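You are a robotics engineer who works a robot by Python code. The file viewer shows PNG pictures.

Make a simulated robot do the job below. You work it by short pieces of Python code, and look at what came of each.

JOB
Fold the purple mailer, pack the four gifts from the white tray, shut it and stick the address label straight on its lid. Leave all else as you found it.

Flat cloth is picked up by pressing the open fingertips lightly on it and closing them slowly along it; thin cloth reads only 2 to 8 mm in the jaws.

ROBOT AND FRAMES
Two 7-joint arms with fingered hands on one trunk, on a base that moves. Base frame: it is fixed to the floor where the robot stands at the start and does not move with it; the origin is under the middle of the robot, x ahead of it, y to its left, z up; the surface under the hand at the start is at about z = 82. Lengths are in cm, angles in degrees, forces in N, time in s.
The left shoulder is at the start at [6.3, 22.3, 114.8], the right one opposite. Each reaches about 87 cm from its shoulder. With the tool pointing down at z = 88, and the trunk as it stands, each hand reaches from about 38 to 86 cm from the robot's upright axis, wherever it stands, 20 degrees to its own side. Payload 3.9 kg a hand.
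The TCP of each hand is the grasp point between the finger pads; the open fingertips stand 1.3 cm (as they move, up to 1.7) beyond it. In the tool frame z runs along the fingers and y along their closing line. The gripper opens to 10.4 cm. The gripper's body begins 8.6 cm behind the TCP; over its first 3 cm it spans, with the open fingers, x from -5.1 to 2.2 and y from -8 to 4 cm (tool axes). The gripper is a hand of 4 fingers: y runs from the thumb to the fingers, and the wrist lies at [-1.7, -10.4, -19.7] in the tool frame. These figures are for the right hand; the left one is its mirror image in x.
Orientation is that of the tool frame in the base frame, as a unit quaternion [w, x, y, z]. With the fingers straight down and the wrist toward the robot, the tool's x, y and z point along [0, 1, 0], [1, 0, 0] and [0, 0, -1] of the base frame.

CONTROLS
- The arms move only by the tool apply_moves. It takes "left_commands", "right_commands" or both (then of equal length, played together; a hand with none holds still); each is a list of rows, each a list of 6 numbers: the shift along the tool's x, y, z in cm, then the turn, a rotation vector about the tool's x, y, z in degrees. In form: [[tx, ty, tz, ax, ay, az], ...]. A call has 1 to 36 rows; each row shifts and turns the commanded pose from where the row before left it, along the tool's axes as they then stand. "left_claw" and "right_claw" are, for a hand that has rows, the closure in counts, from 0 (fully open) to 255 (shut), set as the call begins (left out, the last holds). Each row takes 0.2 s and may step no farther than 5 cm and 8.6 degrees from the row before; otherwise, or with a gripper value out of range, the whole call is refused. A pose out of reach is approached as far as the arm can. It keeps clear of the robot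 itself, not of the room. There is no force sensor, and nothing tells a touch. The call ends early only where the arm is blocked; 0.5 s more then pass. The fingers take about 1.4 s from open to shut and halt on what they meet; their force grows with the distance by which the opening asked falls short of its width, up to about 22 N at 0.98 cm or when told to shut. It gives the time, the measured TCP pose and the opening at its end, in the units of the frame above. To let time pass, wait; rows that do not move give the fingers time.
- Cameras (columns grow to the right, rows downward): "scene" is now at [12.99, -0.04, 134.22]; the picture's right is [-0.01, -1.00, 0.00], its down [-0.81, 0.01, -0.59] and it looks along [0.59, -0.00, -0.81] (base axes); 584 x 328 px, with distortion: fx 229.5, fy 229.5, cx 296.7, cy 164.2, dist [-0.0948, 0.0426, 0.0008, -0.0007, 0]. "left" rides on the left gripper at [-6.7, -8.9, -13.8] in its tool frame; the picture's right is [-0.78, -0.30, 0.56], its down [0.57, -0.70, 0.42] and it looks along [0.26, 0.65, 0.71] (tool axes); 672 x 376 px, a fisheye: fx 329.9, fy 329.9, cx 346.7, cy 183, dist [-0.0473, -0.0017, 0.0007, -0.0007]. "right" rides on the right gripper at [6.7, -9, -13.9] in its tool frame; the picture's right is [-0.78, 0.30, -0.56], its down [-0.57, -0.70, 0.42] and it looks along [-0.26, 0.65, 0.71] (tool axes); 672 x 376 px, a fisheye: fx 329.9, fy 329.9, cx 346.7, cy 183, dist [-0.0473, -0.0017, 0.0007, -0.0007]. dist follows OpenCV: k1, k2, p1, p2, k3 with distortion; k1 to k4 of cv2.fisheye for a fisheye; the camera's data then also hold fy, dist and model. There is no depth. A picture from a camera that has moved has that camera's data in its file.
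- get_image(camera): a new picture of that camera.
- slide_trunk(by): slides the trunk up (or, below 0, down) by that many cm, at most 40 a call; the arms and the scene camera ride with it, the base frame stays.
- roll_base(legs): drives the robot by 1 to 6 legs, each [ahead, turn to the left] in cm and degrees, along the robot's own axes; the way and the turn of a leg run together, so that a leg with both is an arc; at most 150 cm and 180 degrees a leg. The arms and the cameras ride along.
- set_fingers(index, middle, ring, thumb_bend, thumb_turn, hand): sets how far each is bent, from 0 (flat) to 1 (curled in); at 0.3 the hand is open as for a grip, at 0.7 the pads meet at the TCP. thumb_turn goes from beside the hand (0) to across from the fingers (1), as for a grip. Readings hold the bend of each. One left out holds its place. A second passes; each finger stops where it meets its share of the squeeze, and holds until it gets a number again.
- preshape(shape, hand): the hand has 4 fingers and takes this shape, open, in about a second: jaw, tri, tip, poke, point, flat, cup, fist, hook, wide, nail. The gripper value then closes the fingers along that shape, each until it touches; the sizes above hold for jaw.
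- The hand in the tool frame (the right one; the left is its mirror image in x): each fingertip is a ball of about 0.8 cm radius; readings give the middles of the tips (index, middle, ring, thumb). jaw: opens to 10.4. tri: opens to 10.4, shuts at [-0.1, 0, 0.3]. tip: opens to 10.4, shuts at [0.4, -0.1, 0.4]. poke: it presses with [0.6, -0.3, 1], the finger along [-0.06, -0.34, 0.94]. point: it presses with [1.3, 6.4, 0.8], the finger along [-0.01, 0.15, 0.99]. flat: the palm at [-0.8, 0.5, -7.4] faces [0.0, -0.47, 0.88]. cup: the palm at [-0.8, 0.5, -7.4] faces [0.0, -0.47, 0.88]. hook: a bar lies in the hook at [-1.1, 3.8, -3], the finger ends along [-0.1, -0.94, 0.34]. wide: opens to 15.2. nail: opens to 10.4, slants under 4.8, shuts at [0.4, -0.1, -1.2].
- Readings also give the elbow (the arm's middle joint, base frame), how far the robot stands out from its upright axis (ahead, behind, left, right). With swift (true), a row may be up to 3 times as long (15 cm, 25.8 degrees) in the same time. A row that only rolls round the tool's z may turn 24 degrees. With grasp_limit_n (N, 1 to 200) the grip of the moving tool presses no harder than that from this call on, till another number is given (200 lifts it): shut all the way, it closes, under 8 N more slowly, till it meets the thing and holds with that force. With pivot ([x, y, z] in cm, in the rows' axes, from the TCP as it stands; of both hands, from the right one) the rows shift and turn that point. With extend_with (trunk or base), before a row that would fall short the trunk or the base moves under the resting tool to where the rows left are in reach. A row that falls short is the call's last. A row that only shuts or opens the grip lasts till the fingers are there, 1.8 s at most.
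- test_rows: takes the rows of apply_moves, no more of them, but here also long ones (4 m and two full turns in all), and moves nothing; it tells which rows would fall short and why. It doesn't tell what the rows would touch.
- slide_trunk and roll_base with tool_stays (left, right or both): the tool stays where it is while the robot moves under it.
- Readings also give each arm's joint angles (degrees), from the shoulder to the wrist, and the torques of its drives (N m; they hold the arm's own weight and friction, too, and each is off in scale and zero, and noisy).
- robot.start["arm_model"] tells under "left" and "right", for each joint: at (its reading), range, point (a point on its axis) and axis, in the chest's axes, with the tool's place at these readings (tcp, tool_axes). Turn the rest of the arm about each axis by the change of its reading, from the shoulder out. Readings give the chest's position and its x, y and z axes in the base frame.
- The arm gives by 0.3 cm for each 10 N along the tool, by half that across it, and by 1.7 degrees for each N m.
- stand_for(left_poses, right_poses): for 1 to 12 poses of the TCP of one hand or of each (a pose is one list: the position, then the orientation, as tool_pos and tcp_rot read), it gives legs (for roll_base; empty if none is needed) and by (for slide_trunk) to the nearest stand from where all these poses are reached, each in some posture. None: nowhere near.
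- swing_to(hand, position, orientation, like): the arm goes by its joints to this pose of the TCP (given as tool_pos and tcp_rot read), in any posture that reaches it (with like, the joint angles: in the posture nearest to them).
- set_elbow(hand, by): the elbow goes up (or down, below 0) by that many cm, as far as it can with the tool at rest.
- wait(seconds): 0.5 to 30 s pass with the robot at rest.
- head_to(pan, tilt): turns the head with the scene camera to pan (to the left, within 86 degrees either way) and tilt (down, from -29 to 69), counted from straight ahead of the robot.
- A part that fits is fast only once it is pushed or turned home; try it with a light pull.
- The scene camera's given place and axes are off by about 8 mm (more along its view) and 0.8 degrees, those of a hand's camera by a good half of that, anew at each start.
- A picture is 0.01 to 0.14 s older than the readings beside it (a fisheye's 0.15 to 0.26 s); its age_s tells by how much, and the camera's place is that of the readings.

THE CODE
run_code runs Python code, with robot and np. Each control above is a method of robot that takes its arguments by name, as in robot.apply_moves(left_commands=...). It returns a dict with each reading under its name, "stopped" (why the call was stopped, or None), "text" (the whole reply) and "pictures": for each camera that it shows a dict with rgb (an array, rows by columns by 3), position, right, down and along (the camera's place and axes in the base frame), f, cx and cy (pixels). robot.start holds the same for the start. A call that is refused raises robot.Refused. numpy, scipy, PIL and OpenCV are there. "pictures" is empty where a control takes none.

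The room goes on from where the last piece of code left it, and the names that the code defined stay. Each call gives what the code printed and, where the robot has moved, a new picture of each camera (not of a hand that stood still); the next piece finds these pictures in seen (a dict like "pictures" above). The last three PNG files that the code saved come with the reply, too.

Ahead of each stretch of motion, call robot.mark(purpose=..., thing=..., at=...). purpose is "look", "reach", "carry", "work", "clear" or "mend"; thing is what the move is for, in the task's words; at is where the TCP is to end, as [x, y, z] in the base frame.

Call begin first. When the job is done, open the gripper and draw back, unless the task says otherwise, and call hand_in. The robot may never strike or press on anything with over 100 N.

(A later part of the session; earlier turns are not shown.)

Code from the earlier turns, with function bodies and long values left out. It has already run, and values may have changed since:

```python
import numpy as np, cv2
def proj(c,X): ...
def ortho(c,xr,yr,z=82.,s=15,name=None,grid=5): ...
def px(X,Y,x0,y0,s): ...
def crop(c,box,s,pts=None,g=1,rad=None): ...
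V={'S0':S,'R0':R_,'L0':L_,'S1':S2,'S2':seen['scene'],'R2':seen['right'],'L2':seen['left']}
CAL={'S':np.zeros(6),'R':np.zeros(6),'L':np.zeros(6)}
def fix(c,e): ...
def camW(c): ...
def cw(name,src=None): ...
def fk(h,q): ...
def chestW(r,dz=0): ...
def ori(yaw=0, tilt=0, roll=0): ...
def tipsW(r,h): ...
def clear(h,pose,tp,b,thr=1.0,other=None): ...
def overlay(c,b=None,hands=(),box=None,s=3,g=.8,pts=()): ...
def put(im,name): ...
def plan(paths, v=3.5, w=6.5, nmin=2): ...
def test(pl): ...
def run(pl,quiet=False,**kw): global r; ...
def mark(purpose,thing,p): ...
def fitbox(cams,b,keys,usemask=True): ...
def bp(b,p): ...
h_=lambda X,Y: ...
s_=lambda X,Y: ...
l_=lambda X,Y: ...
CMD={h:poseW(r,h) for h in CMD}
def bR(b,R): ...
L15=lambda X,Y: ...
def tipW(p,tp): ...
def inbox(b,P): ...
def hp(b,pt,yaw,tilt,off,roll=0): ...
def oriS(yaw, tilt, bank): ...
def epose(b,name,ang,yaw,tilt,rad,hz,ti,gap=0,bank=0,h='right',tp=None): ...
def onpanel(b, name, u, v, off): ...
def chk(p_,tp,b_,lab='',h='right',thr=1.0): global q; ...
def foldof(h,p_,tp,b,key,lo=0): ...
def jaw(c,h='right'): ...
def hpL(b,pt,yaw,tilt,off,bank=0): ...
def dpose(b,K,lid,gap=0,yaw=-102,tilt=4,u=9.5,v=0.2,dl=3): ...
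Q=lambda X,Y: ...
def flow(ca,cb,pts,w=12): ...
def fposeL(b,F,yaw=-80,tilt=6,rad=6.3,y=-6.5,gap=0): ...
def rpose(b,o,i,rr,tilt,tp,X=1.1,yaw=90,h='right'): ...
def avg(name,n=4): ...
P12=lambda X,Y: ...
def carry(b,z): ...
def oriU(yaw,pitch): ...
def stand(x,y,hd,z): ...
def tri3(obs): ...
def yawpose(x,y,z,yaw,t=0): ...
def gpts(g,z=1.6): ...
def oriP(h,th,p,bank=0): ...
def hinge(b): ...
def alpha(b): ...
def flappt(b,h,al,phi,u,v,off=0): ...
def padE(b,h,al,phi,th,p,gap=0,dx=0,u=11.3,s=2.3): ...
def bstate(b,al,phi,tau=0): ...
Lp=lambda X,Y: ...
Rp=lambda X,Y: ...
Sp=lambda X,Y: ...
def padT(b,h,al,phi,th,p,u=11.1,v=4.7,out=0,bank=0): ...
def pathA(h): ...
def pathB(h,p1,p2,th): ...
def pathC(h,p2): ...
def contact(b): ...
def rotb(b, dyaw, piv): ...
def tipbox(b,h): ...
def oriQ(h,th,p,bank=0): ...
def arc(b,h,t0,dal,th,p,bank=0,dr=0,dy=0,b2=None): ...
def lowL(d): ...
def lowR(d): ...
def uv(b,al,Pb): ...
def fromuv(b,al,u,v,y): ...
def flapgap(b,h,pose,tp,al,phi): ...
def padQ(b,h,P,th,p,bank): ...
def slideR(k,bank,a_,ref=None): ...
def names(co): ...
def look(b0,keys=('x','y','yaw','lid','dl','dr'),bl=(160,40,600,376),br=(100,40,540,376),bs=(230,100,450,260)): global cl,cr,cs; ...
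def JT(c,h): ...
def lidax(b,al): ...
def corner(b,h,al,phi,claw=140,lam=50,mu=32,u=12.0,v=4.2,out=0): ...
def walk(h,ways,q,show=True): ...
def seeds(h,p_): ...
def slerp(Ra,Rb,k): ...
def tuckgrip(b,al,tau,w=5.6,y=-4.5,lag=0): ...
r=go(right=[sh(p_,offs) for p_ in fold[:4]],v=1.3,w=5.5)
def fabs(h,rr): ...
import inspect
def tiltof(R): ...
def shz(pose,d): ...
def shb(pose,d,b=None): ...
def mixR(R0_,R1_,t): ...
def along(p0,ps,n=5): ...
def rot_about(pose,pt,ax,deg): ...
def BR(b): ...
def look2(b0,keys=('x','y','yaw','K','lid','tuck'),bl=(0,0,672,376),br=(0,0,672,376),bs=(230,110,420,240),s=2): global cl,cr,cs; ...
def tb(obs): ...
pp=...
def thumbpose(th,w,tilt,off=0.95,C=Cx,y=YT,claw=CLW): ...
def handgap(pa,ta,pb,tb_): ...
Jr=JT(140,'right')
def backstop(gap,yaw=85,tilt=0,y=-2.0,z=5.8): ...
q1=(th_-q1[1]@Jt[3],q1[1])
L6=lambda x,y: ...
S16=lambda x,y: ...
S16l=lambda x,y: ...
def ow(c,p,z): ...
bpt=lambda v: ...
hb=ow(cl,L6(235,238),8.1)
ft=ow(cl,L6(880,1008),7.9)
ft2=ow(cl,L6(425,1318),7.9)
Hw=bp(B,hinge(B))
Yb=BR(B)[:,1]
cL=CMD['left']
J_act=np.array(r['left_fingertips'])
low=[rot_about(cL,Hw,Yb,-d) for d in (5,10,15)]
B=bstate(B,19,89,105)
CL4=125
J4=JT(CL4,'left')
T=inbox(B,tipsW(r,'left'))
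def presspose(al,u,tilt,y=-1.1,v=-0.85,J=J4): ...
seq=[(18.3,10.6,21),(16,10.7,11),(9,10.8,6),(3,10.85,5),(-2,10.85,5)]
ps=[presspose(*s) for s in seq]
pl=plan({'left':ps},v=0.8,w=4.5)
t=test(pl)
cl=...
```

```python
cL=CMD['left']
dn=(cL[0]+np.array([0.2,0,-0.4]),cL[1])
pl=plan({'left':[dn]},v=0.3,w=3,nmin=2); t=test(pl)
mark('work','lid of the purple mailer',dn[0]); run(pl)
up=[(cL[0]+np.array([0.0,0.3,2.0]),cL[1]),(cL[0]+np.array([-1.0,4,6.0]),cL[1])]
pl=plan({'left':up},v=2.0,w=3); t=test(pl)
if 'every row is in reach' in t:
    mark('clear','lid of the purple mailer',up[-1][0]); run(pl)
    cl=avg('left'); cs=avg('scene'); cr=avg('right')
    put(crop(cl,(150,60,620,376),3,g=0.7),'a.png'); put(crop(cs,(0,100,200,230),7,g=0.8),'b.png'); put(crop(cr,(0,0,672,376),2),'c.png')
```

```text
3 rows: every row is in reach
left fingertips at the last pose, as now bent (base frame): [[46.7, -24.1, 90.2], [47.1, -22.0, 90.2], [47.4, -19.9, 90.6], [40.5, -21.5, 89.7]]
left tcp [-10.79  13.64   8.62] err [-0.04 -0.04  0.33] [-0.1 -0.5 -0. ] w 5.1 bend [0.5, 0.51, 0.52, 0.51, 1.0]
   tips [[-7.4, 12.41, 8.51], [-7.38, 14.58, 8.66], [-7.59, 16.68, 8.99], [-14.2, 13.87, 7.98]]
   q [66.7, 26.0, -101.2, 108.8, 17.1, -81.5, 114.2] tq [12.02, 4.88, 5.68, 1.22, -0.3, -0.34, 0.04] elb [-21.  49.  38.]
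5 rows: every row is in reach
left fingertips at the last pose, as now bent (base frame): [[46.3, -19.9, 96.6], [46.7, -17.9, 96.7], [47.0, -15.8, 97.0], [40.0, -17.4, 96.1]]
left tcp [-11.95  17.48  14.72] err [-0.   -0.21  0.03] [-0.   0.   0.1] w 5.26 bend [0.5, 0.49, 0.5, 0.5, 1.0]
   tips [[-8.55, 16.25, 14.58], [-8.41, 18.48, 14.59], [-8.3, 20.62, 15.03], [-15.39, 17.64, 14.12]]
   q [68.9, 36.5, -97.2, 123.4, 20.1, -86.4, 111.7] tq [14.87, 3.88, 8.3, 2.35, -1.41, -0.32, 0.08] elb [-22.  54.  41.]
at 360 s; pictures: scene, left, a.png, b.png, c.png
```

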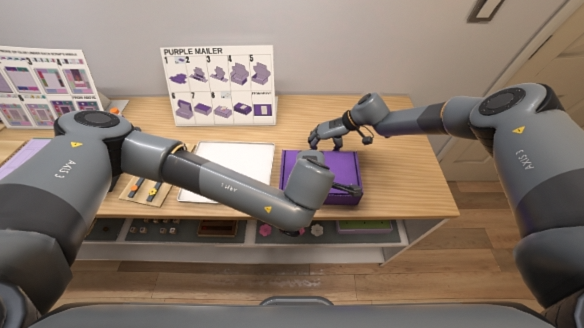

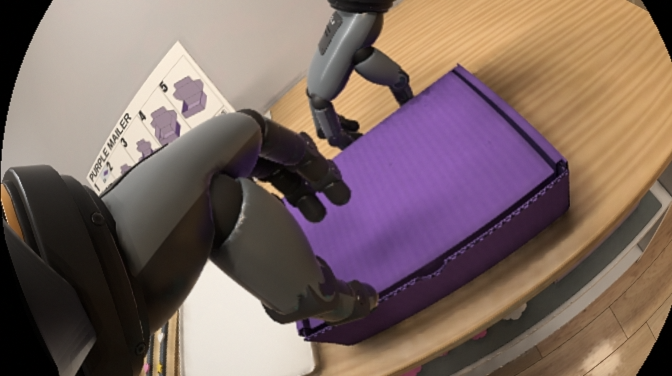

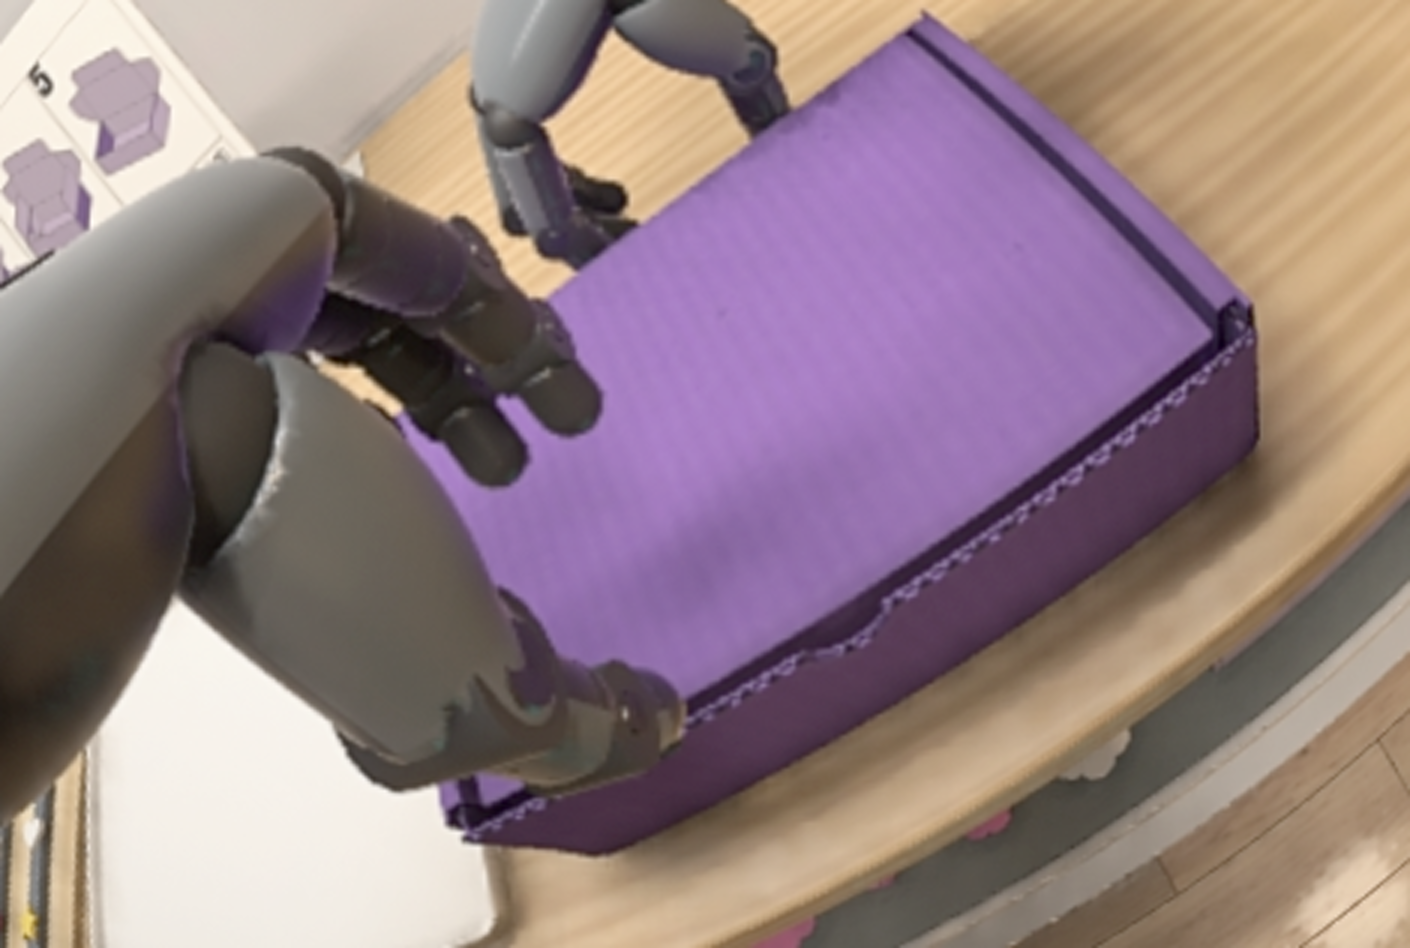

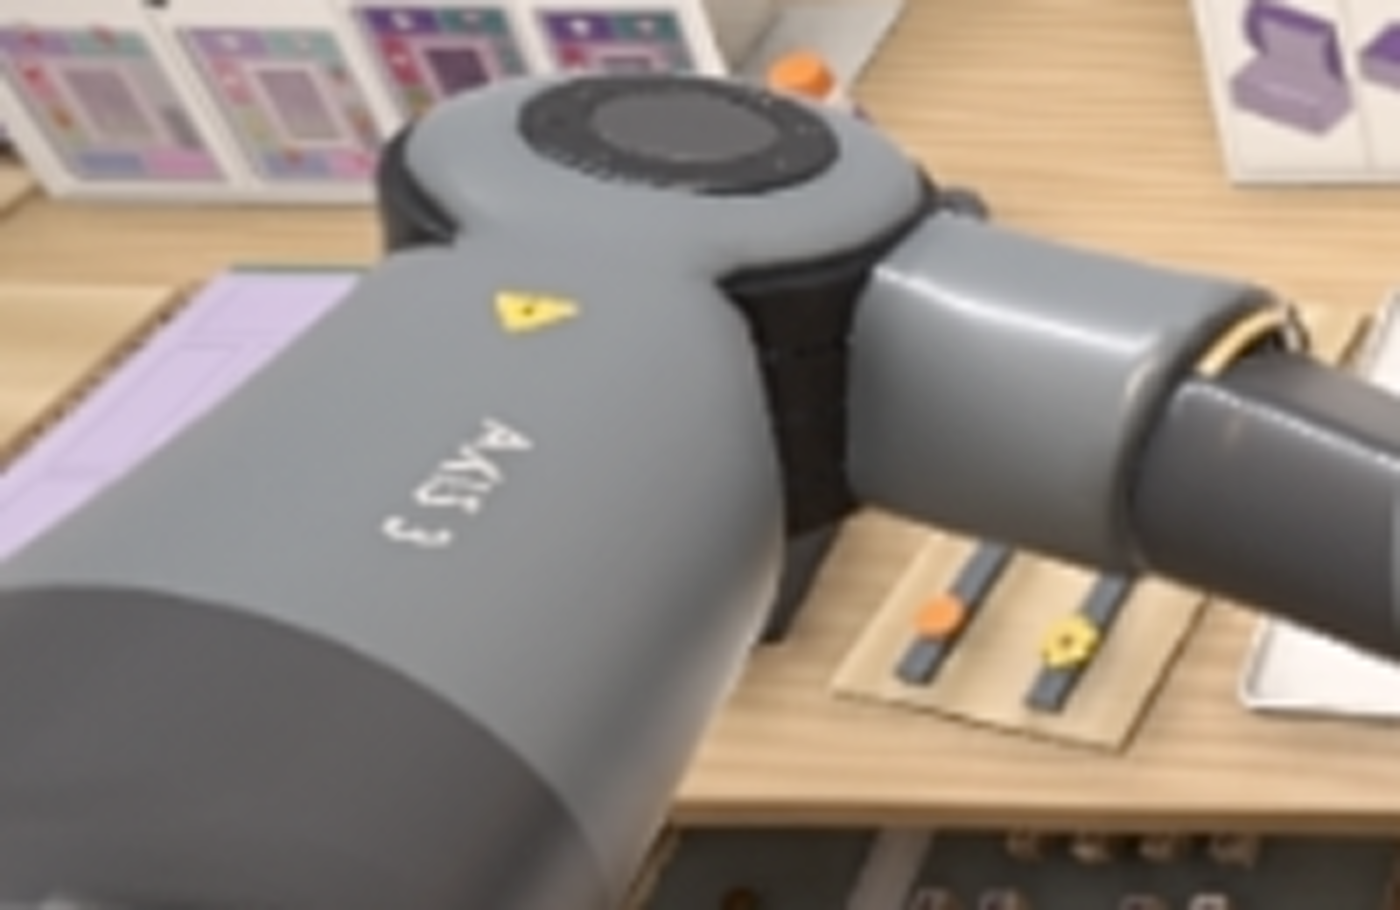

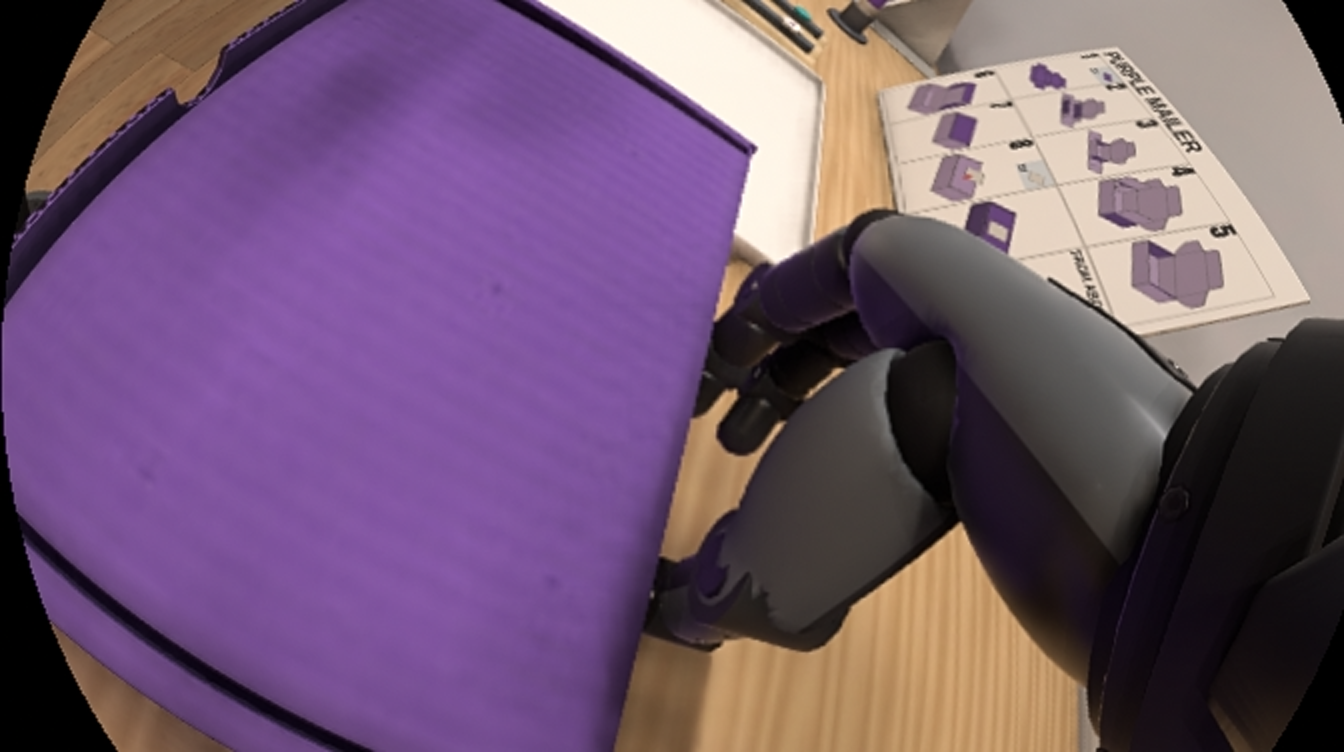

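```python
cams={}
def scan(name,o,d=0):
    if isinstance(o,dict):
        if 'rgb' in o and 'position' in o: cams[name]=o
        elif d<2:
            for k,v in o.items():
                if isinstance(v,(dict,list)): scan(f'{name}[{k}]',v,d+1)
    elif isinstance(o,list) and d<1 and len(o)<50:
        for i,v in enumerate(o): scan(f'{name}[{i}]',v,d+1)
for k,v in list(globals().items()):
    if k not in ('cams','__builtins__'): scan(k,v)
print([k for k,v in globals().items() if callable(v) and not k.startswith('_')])
for k,c in cams.items():
    print(k,c['rgb'].shape,np.round(c['position'],1),np.round(c['along'],2))
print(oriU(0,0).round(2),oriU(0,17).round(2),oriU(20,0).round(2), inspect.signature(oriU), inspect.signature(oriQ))
```

```text
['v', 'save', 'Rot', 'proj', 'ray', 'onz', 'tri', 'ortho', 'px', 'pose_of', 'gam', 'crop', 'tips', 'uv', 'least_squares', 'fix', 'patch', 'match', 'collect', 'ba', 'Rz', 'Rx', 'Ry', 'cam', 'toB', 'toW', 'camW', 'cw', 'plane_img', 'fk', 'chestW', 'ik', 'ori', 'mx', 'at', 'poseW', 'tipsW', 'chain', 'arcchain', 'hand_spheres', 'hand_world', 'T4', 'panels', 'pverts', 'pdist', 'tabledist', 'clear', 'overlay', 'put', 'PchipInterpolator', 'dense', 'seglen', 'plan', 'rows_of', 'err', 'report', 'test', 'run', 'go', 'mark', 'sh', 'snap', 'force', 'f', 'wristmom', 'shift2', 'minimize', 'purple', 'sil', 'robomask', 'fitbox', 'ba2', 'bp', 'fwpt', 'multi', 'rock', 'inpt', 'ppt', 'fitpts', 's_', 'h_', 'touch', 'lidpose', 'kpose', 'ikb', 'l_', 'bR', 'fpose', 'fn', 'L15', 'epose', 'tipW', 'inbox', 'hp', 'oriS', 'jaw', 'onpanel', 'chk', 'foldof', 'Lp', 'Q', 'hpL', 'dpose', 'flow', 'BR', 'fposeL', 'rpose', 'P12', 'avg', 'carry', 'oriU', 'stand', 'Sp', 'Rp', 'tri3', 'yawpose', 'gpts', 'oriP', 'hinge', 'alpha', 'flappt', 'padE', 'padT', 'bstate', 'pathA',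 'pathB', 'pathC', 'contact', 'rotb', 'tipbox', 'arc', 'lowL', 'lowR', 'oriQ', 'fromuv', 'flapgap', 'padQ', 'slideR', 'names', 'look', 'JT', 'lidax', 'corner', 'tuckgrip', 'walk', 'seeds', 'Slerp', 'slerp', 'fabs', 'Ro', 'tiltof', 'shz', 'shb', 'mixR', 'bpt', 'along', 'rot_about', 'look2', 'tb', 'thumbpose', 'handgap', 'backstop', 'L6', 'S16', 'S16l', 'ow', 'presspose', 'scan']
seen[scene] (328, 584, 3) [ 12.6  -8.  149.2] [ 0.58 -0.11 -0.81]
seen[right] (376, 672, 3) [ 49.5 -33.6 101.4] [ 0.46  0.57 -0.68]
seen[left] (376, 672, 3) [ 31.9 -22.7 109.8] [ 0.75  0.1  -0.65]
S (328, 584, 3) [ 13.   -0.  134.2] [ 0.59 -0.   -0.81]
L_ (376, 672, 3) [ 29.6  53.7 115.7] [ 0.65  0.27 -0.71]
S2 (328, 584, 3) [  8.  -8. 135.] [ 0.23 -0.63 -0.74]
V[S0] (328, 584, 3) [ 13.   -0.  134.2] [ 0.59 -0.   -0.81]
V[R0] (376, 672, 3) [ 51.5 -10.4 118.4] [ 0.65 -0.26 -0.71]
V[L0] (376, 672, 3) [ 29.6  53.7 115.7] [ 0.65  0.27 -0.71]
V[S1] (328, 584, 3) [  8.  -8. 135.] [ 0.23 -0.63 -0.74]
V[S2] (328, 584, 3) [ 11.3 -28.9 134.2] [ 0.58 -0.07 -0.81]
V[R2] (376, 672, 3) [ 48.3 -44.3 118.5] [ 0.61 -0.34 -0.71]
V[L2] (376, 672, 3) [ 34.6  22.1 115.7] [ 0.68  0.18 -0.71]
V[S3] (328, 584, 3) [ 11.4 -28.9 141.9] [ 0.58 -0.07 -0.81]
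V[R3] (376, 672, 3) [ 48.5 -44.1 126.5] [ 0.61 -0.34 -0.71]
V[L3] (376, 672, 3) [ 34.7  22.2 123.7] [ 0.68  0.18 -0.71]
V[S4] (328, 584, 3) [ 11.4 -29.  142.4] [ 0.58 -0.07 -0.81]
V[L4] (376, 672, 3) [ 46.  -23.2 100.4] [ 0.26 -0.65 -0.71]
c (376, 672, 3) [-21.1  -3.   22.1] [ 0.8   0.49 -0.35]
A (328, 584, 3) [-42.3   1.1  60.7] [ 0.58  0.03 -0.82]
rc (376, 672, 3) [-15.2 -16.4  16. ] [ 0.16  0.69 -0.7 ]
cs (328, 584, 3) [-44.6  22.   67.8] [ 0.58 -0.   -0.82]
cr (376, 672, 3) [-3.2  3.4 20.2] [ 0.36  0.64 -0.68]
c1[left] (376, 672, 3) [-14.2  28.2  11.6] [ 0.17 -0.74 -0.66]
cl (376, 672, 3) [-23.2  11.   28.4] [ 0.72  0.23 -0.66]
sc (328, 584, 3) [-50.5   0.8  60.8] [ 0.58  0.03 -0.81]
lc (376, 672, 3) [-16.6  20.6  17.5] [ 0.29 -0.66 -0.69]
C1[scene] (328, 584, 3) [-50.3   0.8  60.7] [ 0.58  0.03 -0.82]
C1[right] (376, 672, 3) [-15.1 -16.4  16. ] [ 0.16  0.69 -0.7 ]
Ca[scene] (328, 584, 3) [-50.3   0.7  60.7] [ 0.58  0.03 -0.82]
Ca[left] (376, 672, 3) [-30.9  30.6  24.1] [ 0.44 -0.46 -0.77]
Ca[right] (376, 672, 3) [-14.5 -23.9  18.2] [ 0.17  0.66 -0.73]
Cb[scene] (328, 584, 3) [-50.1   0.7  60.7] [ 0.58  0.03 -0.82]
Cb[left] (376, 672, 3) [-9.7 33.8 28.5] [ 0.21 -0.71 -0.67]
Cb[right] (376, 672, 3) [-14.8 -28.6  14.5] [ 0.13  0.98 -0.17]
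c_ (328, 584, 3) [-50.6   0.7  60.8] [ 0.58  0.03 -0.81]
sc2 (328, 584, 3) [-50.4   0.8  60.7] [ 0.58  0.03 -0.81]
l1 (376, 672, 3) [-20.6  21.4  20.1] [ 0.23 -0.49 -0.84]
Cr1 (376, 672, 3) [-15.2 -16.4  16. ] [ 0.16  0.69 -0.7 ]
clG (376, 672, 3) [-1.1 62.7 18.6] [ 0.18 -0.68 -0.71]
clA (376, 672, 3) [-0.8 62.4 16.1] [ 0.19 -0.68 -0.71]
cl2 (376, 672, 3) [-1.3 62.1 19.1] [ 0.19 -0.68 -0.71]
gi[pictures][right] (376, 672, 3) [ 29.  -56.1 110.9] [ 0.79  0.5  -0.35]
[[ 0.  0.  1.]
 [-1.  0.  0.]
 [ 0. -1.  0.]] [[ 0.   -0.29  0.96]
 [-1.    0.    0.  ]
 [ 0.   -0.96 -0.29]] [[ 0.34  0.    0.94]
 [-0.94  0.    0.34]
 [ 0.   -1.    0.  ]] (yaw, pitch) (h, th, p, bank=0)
at 360 s; pictures: none, as the robot has not moved
```

```python
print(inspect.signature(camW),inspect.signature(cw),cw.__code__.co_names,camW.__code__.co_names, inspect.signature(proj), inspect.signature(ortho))
def showfull(c,s=2): 
    from PIL import Image
    im=Image.fromarray(c['rgb'].astype(np.uint8)); return im.resize((im.width*s,im.height*s),Image.LANCZOS)
showfull(V['S0']).save('a.png'); showfull(V['L0']).save('b.png'); showfull(V['L3']).save('c.png')
```

```text
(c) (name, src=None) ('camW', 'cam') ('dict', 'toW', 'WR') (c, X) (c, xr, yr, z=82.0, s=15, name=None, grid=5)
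at 360 s; pictures: a.png, b.png, c.png
```

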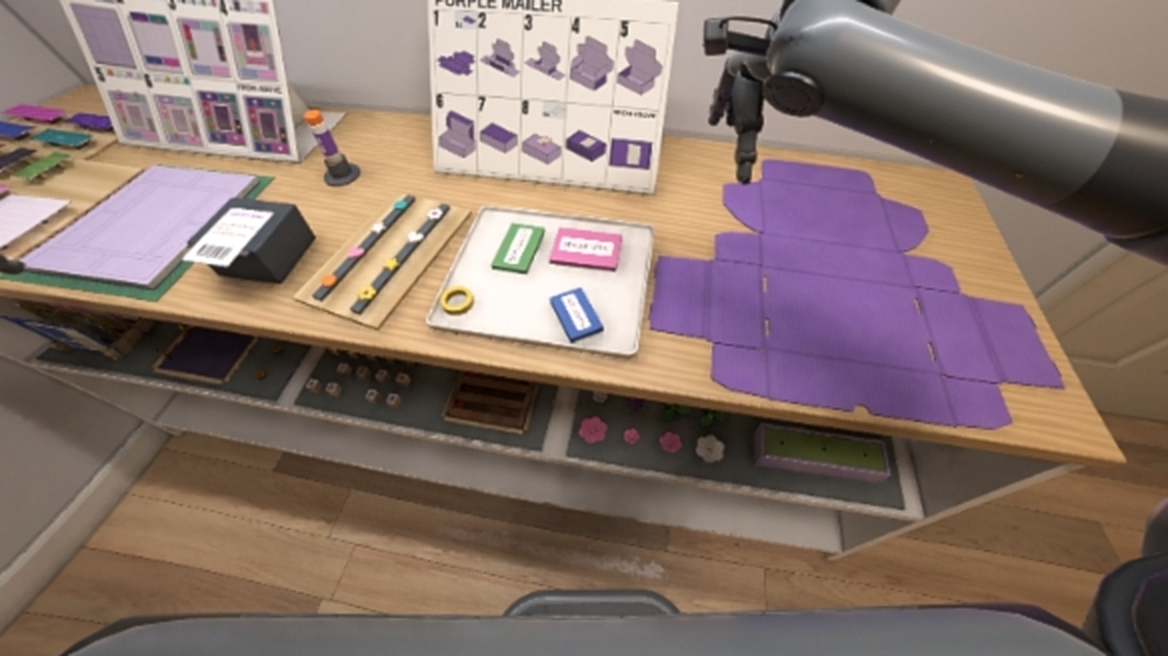

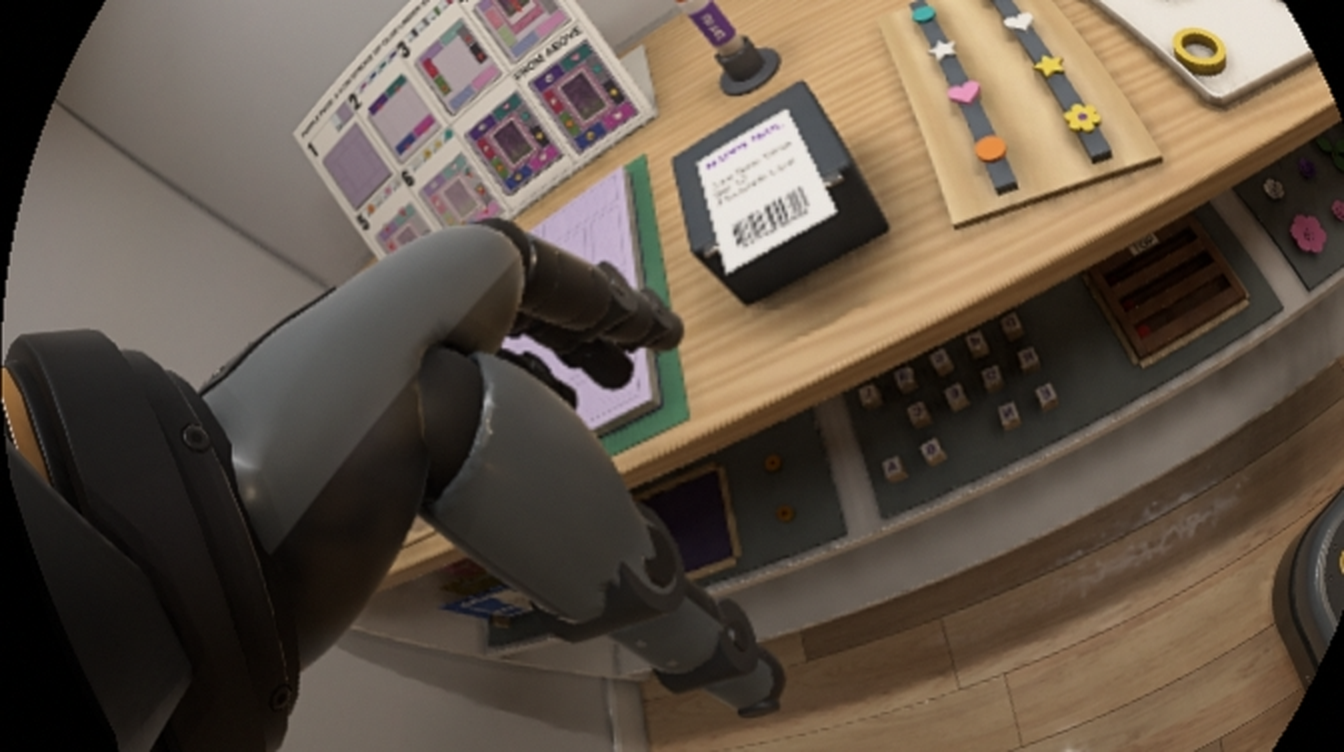

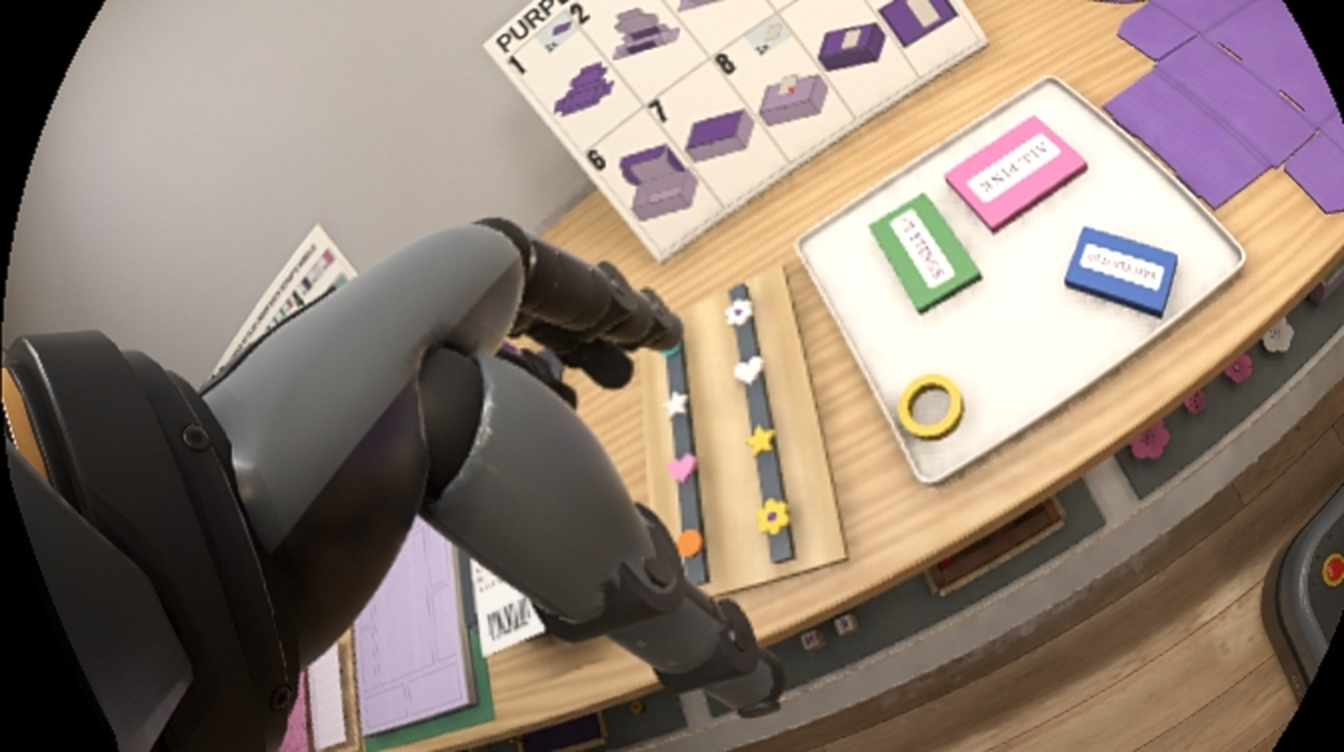

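```python
L0=cw('L0'); S0=cw('S0'); S2_=cw('S2'); S3=cw('S3'); L3=cw('L3'); L2=cw('L2')
print(L0['position'],S0['position'],S3['position'])
put(crop(L0,(325,30,455,160),9,g=0.7),'a.png'); put(crop(S0,(85,90,165,150),15,g=0.7),'b.png')
pp=np.array(proj(S3,np.array([[-7,93,7.]]))).ravel(); print(pp)
x0=int(max(0,pp[0]-35)); y0=int(pp[1]-28)
put(crop(S3,(x0,y0,x0+80,y0+60),15,g=0.7),'c.png'); print(x0,y0)
```

```text
Traceback (most recent call last):
  File "code239", line 2, in <module>
    L0=cw('L0'); S0=cw('S0'); S2_=cw('S2'); S3=cw('S3'); L3=cw('L3'); L2=cw('L2')
  File "code11", line 15, in cw
    def cw(name,src=None): return camW(cam(name,src))
                                       ~~~^^^^^^^^^^
  File "code11", line 6, in cam
    c=(src or seen)[name]; return fix(c,CAL[{'scene':'S','right':'R','left':'L'}[name]])
      ~~~~~~~~~~~~~^^^^^^
KeyError: 'L0'
at 360 s; pictures: none, as the robot has not moved
```

```python
cv_=lambda k: camW(fix(V[k],CAL[k[0]]))
L0,S0,S3,L3,L2=[cv_(k) for k in ('L0','S0','S3','L3','L2')]
print(L0['position'],S0['position'],S3['position'])
put(crop(L0,(325,30,455,160),9,g=0.7),'a.png'); put(crop(S0,(85,90,165,150),15,g=0.7),'b.png')
pp=np.array(proj(S3,np.array([[-7,93,7.]]))).ravel(); print(pp)
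x0=int(max(0,pp[0]-35)); y0=int(pp[1]-28)
put(crop(S3,(x0,y0,x0+80,y0+60),15,g=0.7),'c.png'); print(x0,y0)
```

```text
[-38.85809699  85.54084417  34.40661466] [-45.62566841  29.73778053  52.79056478] [-42.14917815   1.14425998  60.51578191]
[ -1.81296893 158.44057892]
0 130
at 360 s; pictures: a.png, b.png, c.png
```

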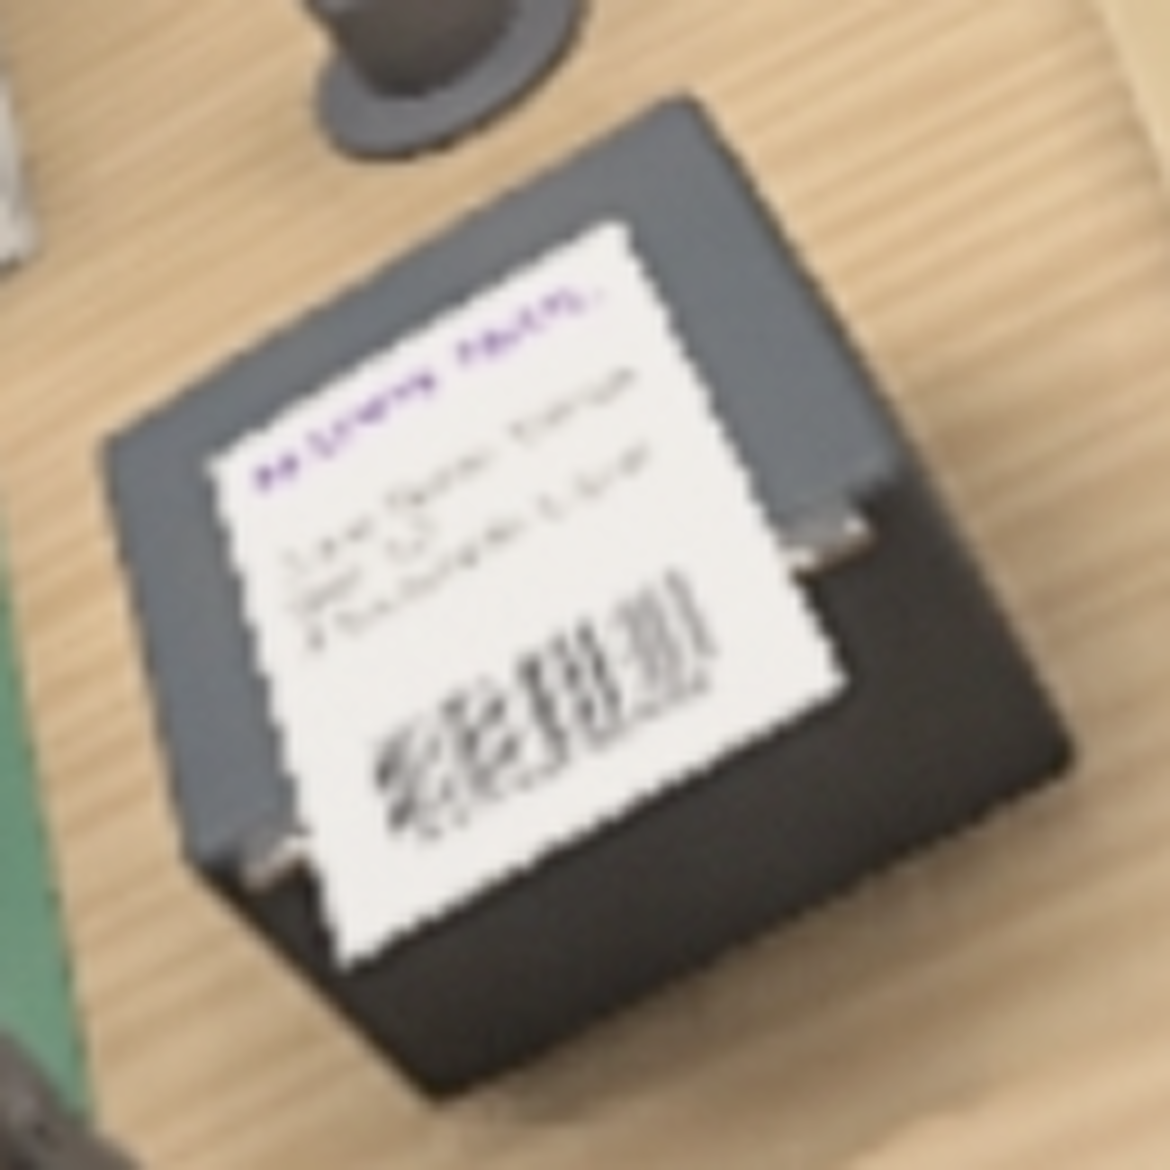

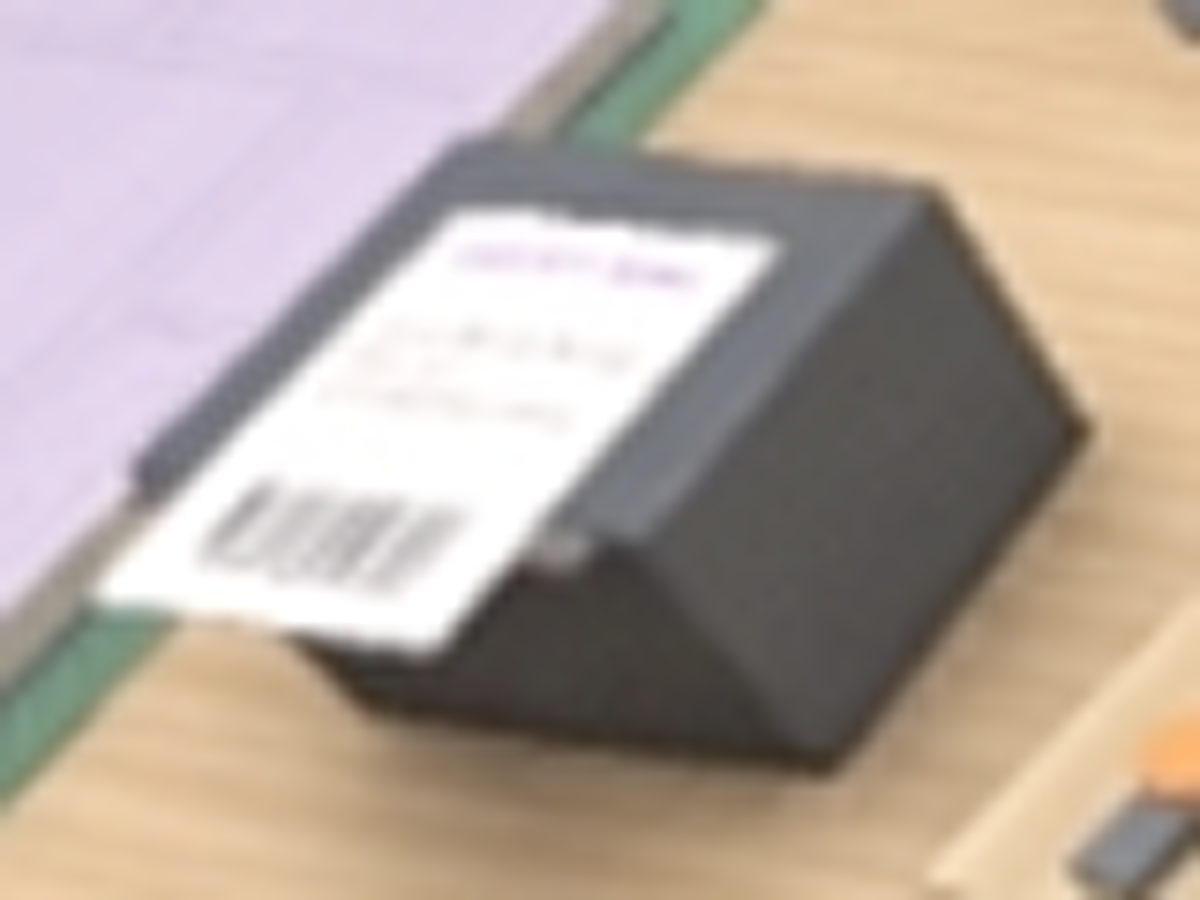

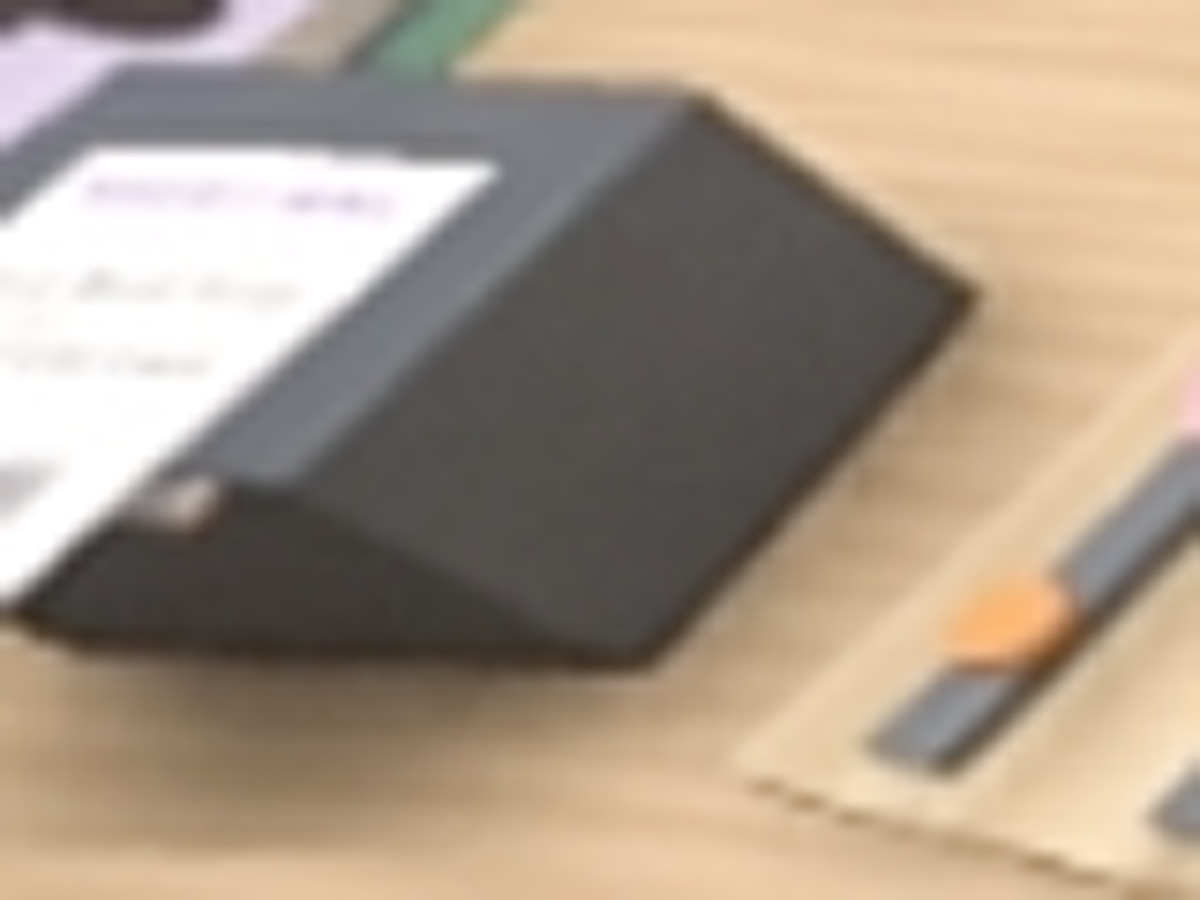

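```python
pl0=lambda x,y:px(x,y,325,30,9); ps0=lambda x,y:px(x,y,85,90,15); ps3=lambda x,y:px(x,y,0,130,15)
obs={'lab far left':[(L0,pl0(207,462)),(S0,ps0(450,208)),(S3,ps3(88,148))],
'lab far right':[(L0,pl0(622,218)),(S0,ps0(785,238)),(S3,ps3(503,165))],
'lab near left':[(L0,pl0(342,970)),(S0,ps0(90,600))],
'lab near right':[(L0,pl0(850,685)),(S0,ps0(435,652))],
'disp top far left':[(L0,pl0(100,445)),(S0,ps0(460,135)),(S3,ps3(118,62))],
'disp top far right':[(L0,pl0(688,92)),(S0,ps0(935,185)),(S3,ps3(700,93))],
'disp top near left':[(L0,pl0(185,862)),(S0,ps0(125,485))],
'disp top near right':[(L0,pl0(905,472)),(S0,ps0(645,548)),(S3,ps3(298,490))],
'disp bot near right':[(L0,pl0(1078,765)),(S0,ps0(830,772)),(S3,ps3(655,668))],
'disp bot near left':[(L0,pl0(438,1105)),(S0,ps0(370,712))],
'bar right':[(L0,pl0(872,535)),(S0,ps0(572,572)),(S3,ps3(195,530))]}
LP={}
for k,o in obs.items():
    p,e=tri3(o); LP[k]=np.array(p).ravel(); print(k,LP[k].round(2),e)
a=(LP['lab far left']+LP['lab far right'])/2; b_=(LP['lab near left']+LP['lab near right'])/2
print('len',np.linalg.norm(a-b_),'yaw',np.degrees(np.arctan2(*(a-b_)[[1,0]])),'w',np.linalg.norm(LP['lab near left']-LP['lab near right']),np.linalg.norm(LP['lab far left']-LP['lab far right']))
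```

```text
lab far left [-0.16 96.02  7.78] [0.03, 0.06, 0.03]
lab far right [8.000e-02 8.824e+01 7.610e+00] [0.09, 0.14, 0.06]
lab near left [-11.34  96.24   7.32] [0.07, 0.07]
lab near right [-11.53  88.34   7.46] [0.01, 0.01]
disp top far left [ 2.46 97.93  7.48] [0.03, 0.02, 0.03]
disp top far right [ 2.52 86.28  7.36] [0.0, 0.04, 0.04]
disp top near left [-8.15 98.04  7.35] [0.15, 0.15]
disp top near right [-8.06 86.36  7.09] [0.03, 0.01, 0.03]
disp bot near right [-8.   86.39  0.27] [0.11, 0.13, 0.06]
disp bot near left [-7.93 98.01  0.18] [0.03, 0.03]
bar right [-9.11 87.16  7.27] [0.06, 0.07, 0.12]
len 11.400948280849637 yaw -0.7933242841521558 w 7.903855903708649 7.777225313862102
at 360 s; pictures: none, as the robot has not moved
```

```python
b0=dict(B); b0.update(x=-4.45,lid=180-92.5+0.8,tuck=88,dl=89,dr=89)
B=fitbox([cl,cs,cr],b0,['x','y','yaw']); print({k:round(B[k],2) for k in ('x','y','yaw')})
bpt=lambda v: bp(B,np.array(v,float))
print([j['range'] for j in robot.start['arm_model']['left']['joints']] if 'joints' in robot.start['arm_model']['left'] else robot.start['arm_model']['left'])
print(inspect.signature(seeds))
Jc=JT(255,'left'); print(Jc.round(2))
for nm,Rf in (('up',lambda y,p:oriU(y,p)),('down',lambda y,p:ori(y,90-p))):
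    for pit in (15,20,25,30,35,40):
        # lowest pinch height that clears the box
        for z in np.arange(9.0,13,0.1):
            q=(bpt([-4.9,0,z]),bR(B,Rf(0,pit)))
            c=clear('left',q,Jc,B,thr=0.15)
            if not c: break
        print(nm,pit,'z',round(z,1),'label pitch',round(np.degrees(np.arcsin((z-8.1)/10.7)),1),clear('left',q,Jc,B,thr=0.4),'wrist',(q[0]+q[1]@np.array([1.7,-10.4,-19.7])).round(1))
for nm,q in (('grasp up10',(np.array([-10.8,92.2,7.4]),oriU(0,10))),('grasp up20',(np.array([-10.8,92.2,7.4]),oriU(0,20))),('grasp down20',(np.array([-10.8,92.2,7.4]),ori(0,70))),('place up30',(bpt([-4.9,0,10.4]),bR(B,oriU(0,30)))),('place down30',(bpt([-4.9,0,10.4]),bR(B,ori(0,60))))):
    print(nm); s_=seeds('left',q); print(s_)
put(overlay(cl,B,box=(150,60,620,376),s=3),'a.png')
```

```text
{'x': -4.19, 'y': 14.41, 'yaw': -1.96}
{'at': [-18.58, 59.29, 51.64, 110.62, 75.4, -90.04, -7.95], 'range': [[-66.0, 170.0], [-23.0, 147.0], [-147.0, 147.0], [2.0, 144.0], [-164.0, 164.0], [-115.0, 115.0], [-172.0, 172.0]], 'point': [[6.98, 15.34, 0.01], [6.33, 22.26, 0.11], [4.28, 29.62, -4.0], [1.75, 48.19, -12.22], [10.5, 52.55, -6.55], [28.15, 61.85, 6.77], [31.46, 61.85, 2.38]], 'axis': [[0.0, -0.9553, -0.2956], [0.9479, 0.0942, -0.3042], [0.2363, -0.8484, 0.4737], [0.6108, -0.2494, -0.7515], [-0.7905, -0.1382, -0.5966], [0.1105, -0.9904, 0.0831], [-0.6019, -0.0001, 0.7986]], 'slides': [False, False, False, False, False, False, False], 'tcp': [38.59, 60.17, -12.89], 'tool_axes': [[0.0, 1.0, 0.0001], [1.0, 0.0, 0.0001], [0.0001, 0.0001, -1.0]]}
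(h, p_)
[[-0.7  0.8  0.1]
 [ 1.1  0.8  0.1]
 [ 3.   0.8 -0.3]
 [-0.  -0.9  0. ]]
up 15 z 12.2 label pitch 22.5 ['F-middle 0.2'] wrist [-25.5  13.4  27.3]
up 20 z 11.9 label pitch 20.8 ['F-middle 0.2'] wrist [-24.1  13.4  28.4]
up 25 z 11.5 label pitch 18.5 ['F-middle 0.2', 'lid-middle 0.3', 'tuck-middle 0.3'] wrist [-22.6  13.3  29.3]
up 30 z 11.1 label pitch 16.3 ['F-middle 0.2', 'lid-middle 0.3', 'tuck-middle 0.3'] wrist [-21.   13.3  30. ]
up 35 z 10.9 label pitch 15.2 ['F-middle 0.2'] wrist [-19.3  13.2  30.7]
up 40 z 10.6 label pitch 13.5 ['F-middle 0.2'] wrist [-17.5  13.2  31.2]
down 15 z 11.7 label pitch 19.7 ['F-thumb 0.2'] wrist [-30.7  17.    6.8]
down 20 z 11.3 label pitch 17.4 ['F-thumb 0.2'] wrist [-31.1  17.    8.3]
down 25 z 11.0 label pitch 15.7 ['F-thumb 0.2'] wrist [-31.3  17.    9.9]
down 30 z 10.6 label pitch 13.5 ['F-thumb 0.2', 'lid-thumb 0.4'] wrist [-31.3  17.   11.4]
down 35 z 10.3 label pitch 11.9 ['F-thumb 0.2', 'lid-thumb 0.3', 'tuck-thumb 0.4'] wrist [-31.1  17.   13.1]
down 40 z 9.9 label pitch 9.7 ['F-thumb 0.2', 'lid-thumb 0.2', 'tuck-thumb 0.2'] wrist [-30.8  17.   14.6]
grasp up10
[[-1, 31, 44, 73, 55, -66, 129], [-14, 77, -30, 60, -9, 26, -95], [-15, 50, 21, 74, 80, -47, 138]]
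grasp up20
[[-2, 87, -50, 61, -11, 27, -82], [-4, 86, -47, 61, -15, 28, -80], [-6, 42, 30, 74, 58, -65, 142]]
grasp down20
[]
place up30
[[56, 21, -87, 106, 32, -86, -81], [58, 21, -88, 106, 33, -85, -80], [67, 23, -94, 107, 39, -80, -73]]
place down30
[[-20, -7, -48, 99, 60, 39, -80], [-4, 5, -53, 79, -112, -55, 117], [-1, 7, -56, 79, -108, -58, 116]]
at 360 s; pictures: a.png
```

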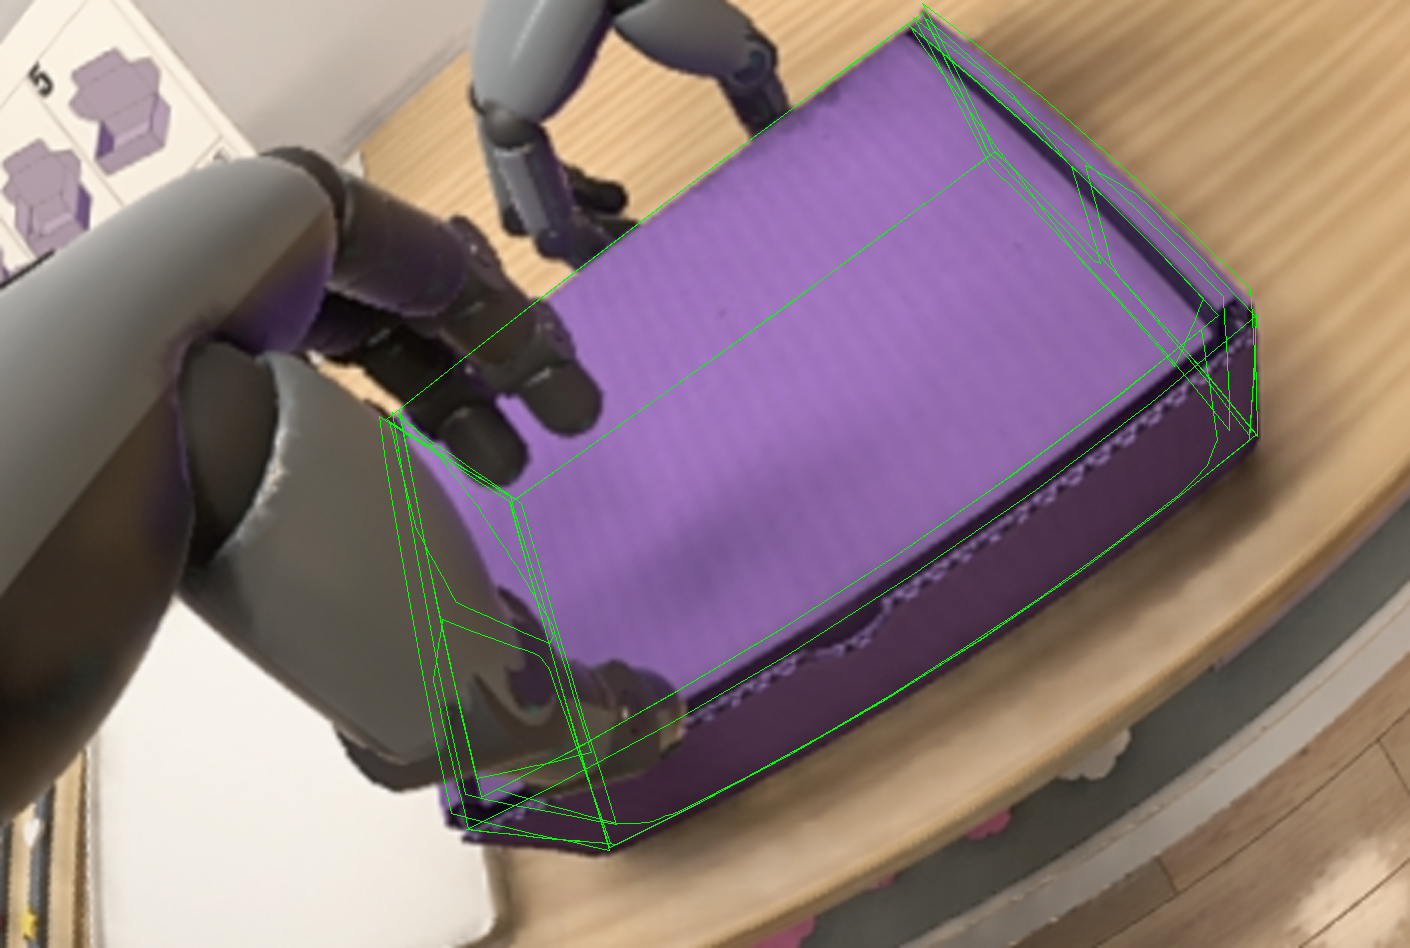

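```python
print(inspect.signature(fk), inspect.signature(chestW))
ch=chestW(r)
q0=np.array(r['left_joint angles'],float)
pre=(np.array([-17.0,92.2,8.6]),oriU(-0.5,15))
s_=seeds('left',pre); print(s_)
o=fk('left',q0,ch); print(type(o),[np.shape(x) for x in o])
q1=np.array([s for s in s_ if s[6]<0 and s[2]<0][0],float)
for t_ in np.linspace(0,1,7):
    o=fk('left',q0*(1-t_)+q1*t_,ch); print(round(t_,2),o[0].round(1),'z',o[1][:,2].round(2),'y',o[1][:,1].round(2))
```

```text
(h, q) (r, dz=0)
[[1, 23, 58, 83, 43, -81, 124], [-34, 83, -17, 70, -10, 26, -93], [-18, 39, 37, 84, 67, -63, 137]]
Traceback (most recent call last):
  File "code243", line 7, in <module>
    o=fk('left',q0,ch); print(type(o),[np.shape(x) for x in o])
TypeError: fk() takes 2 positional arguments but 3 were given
at 360 s; pictures: none, as the robot has not moved
```

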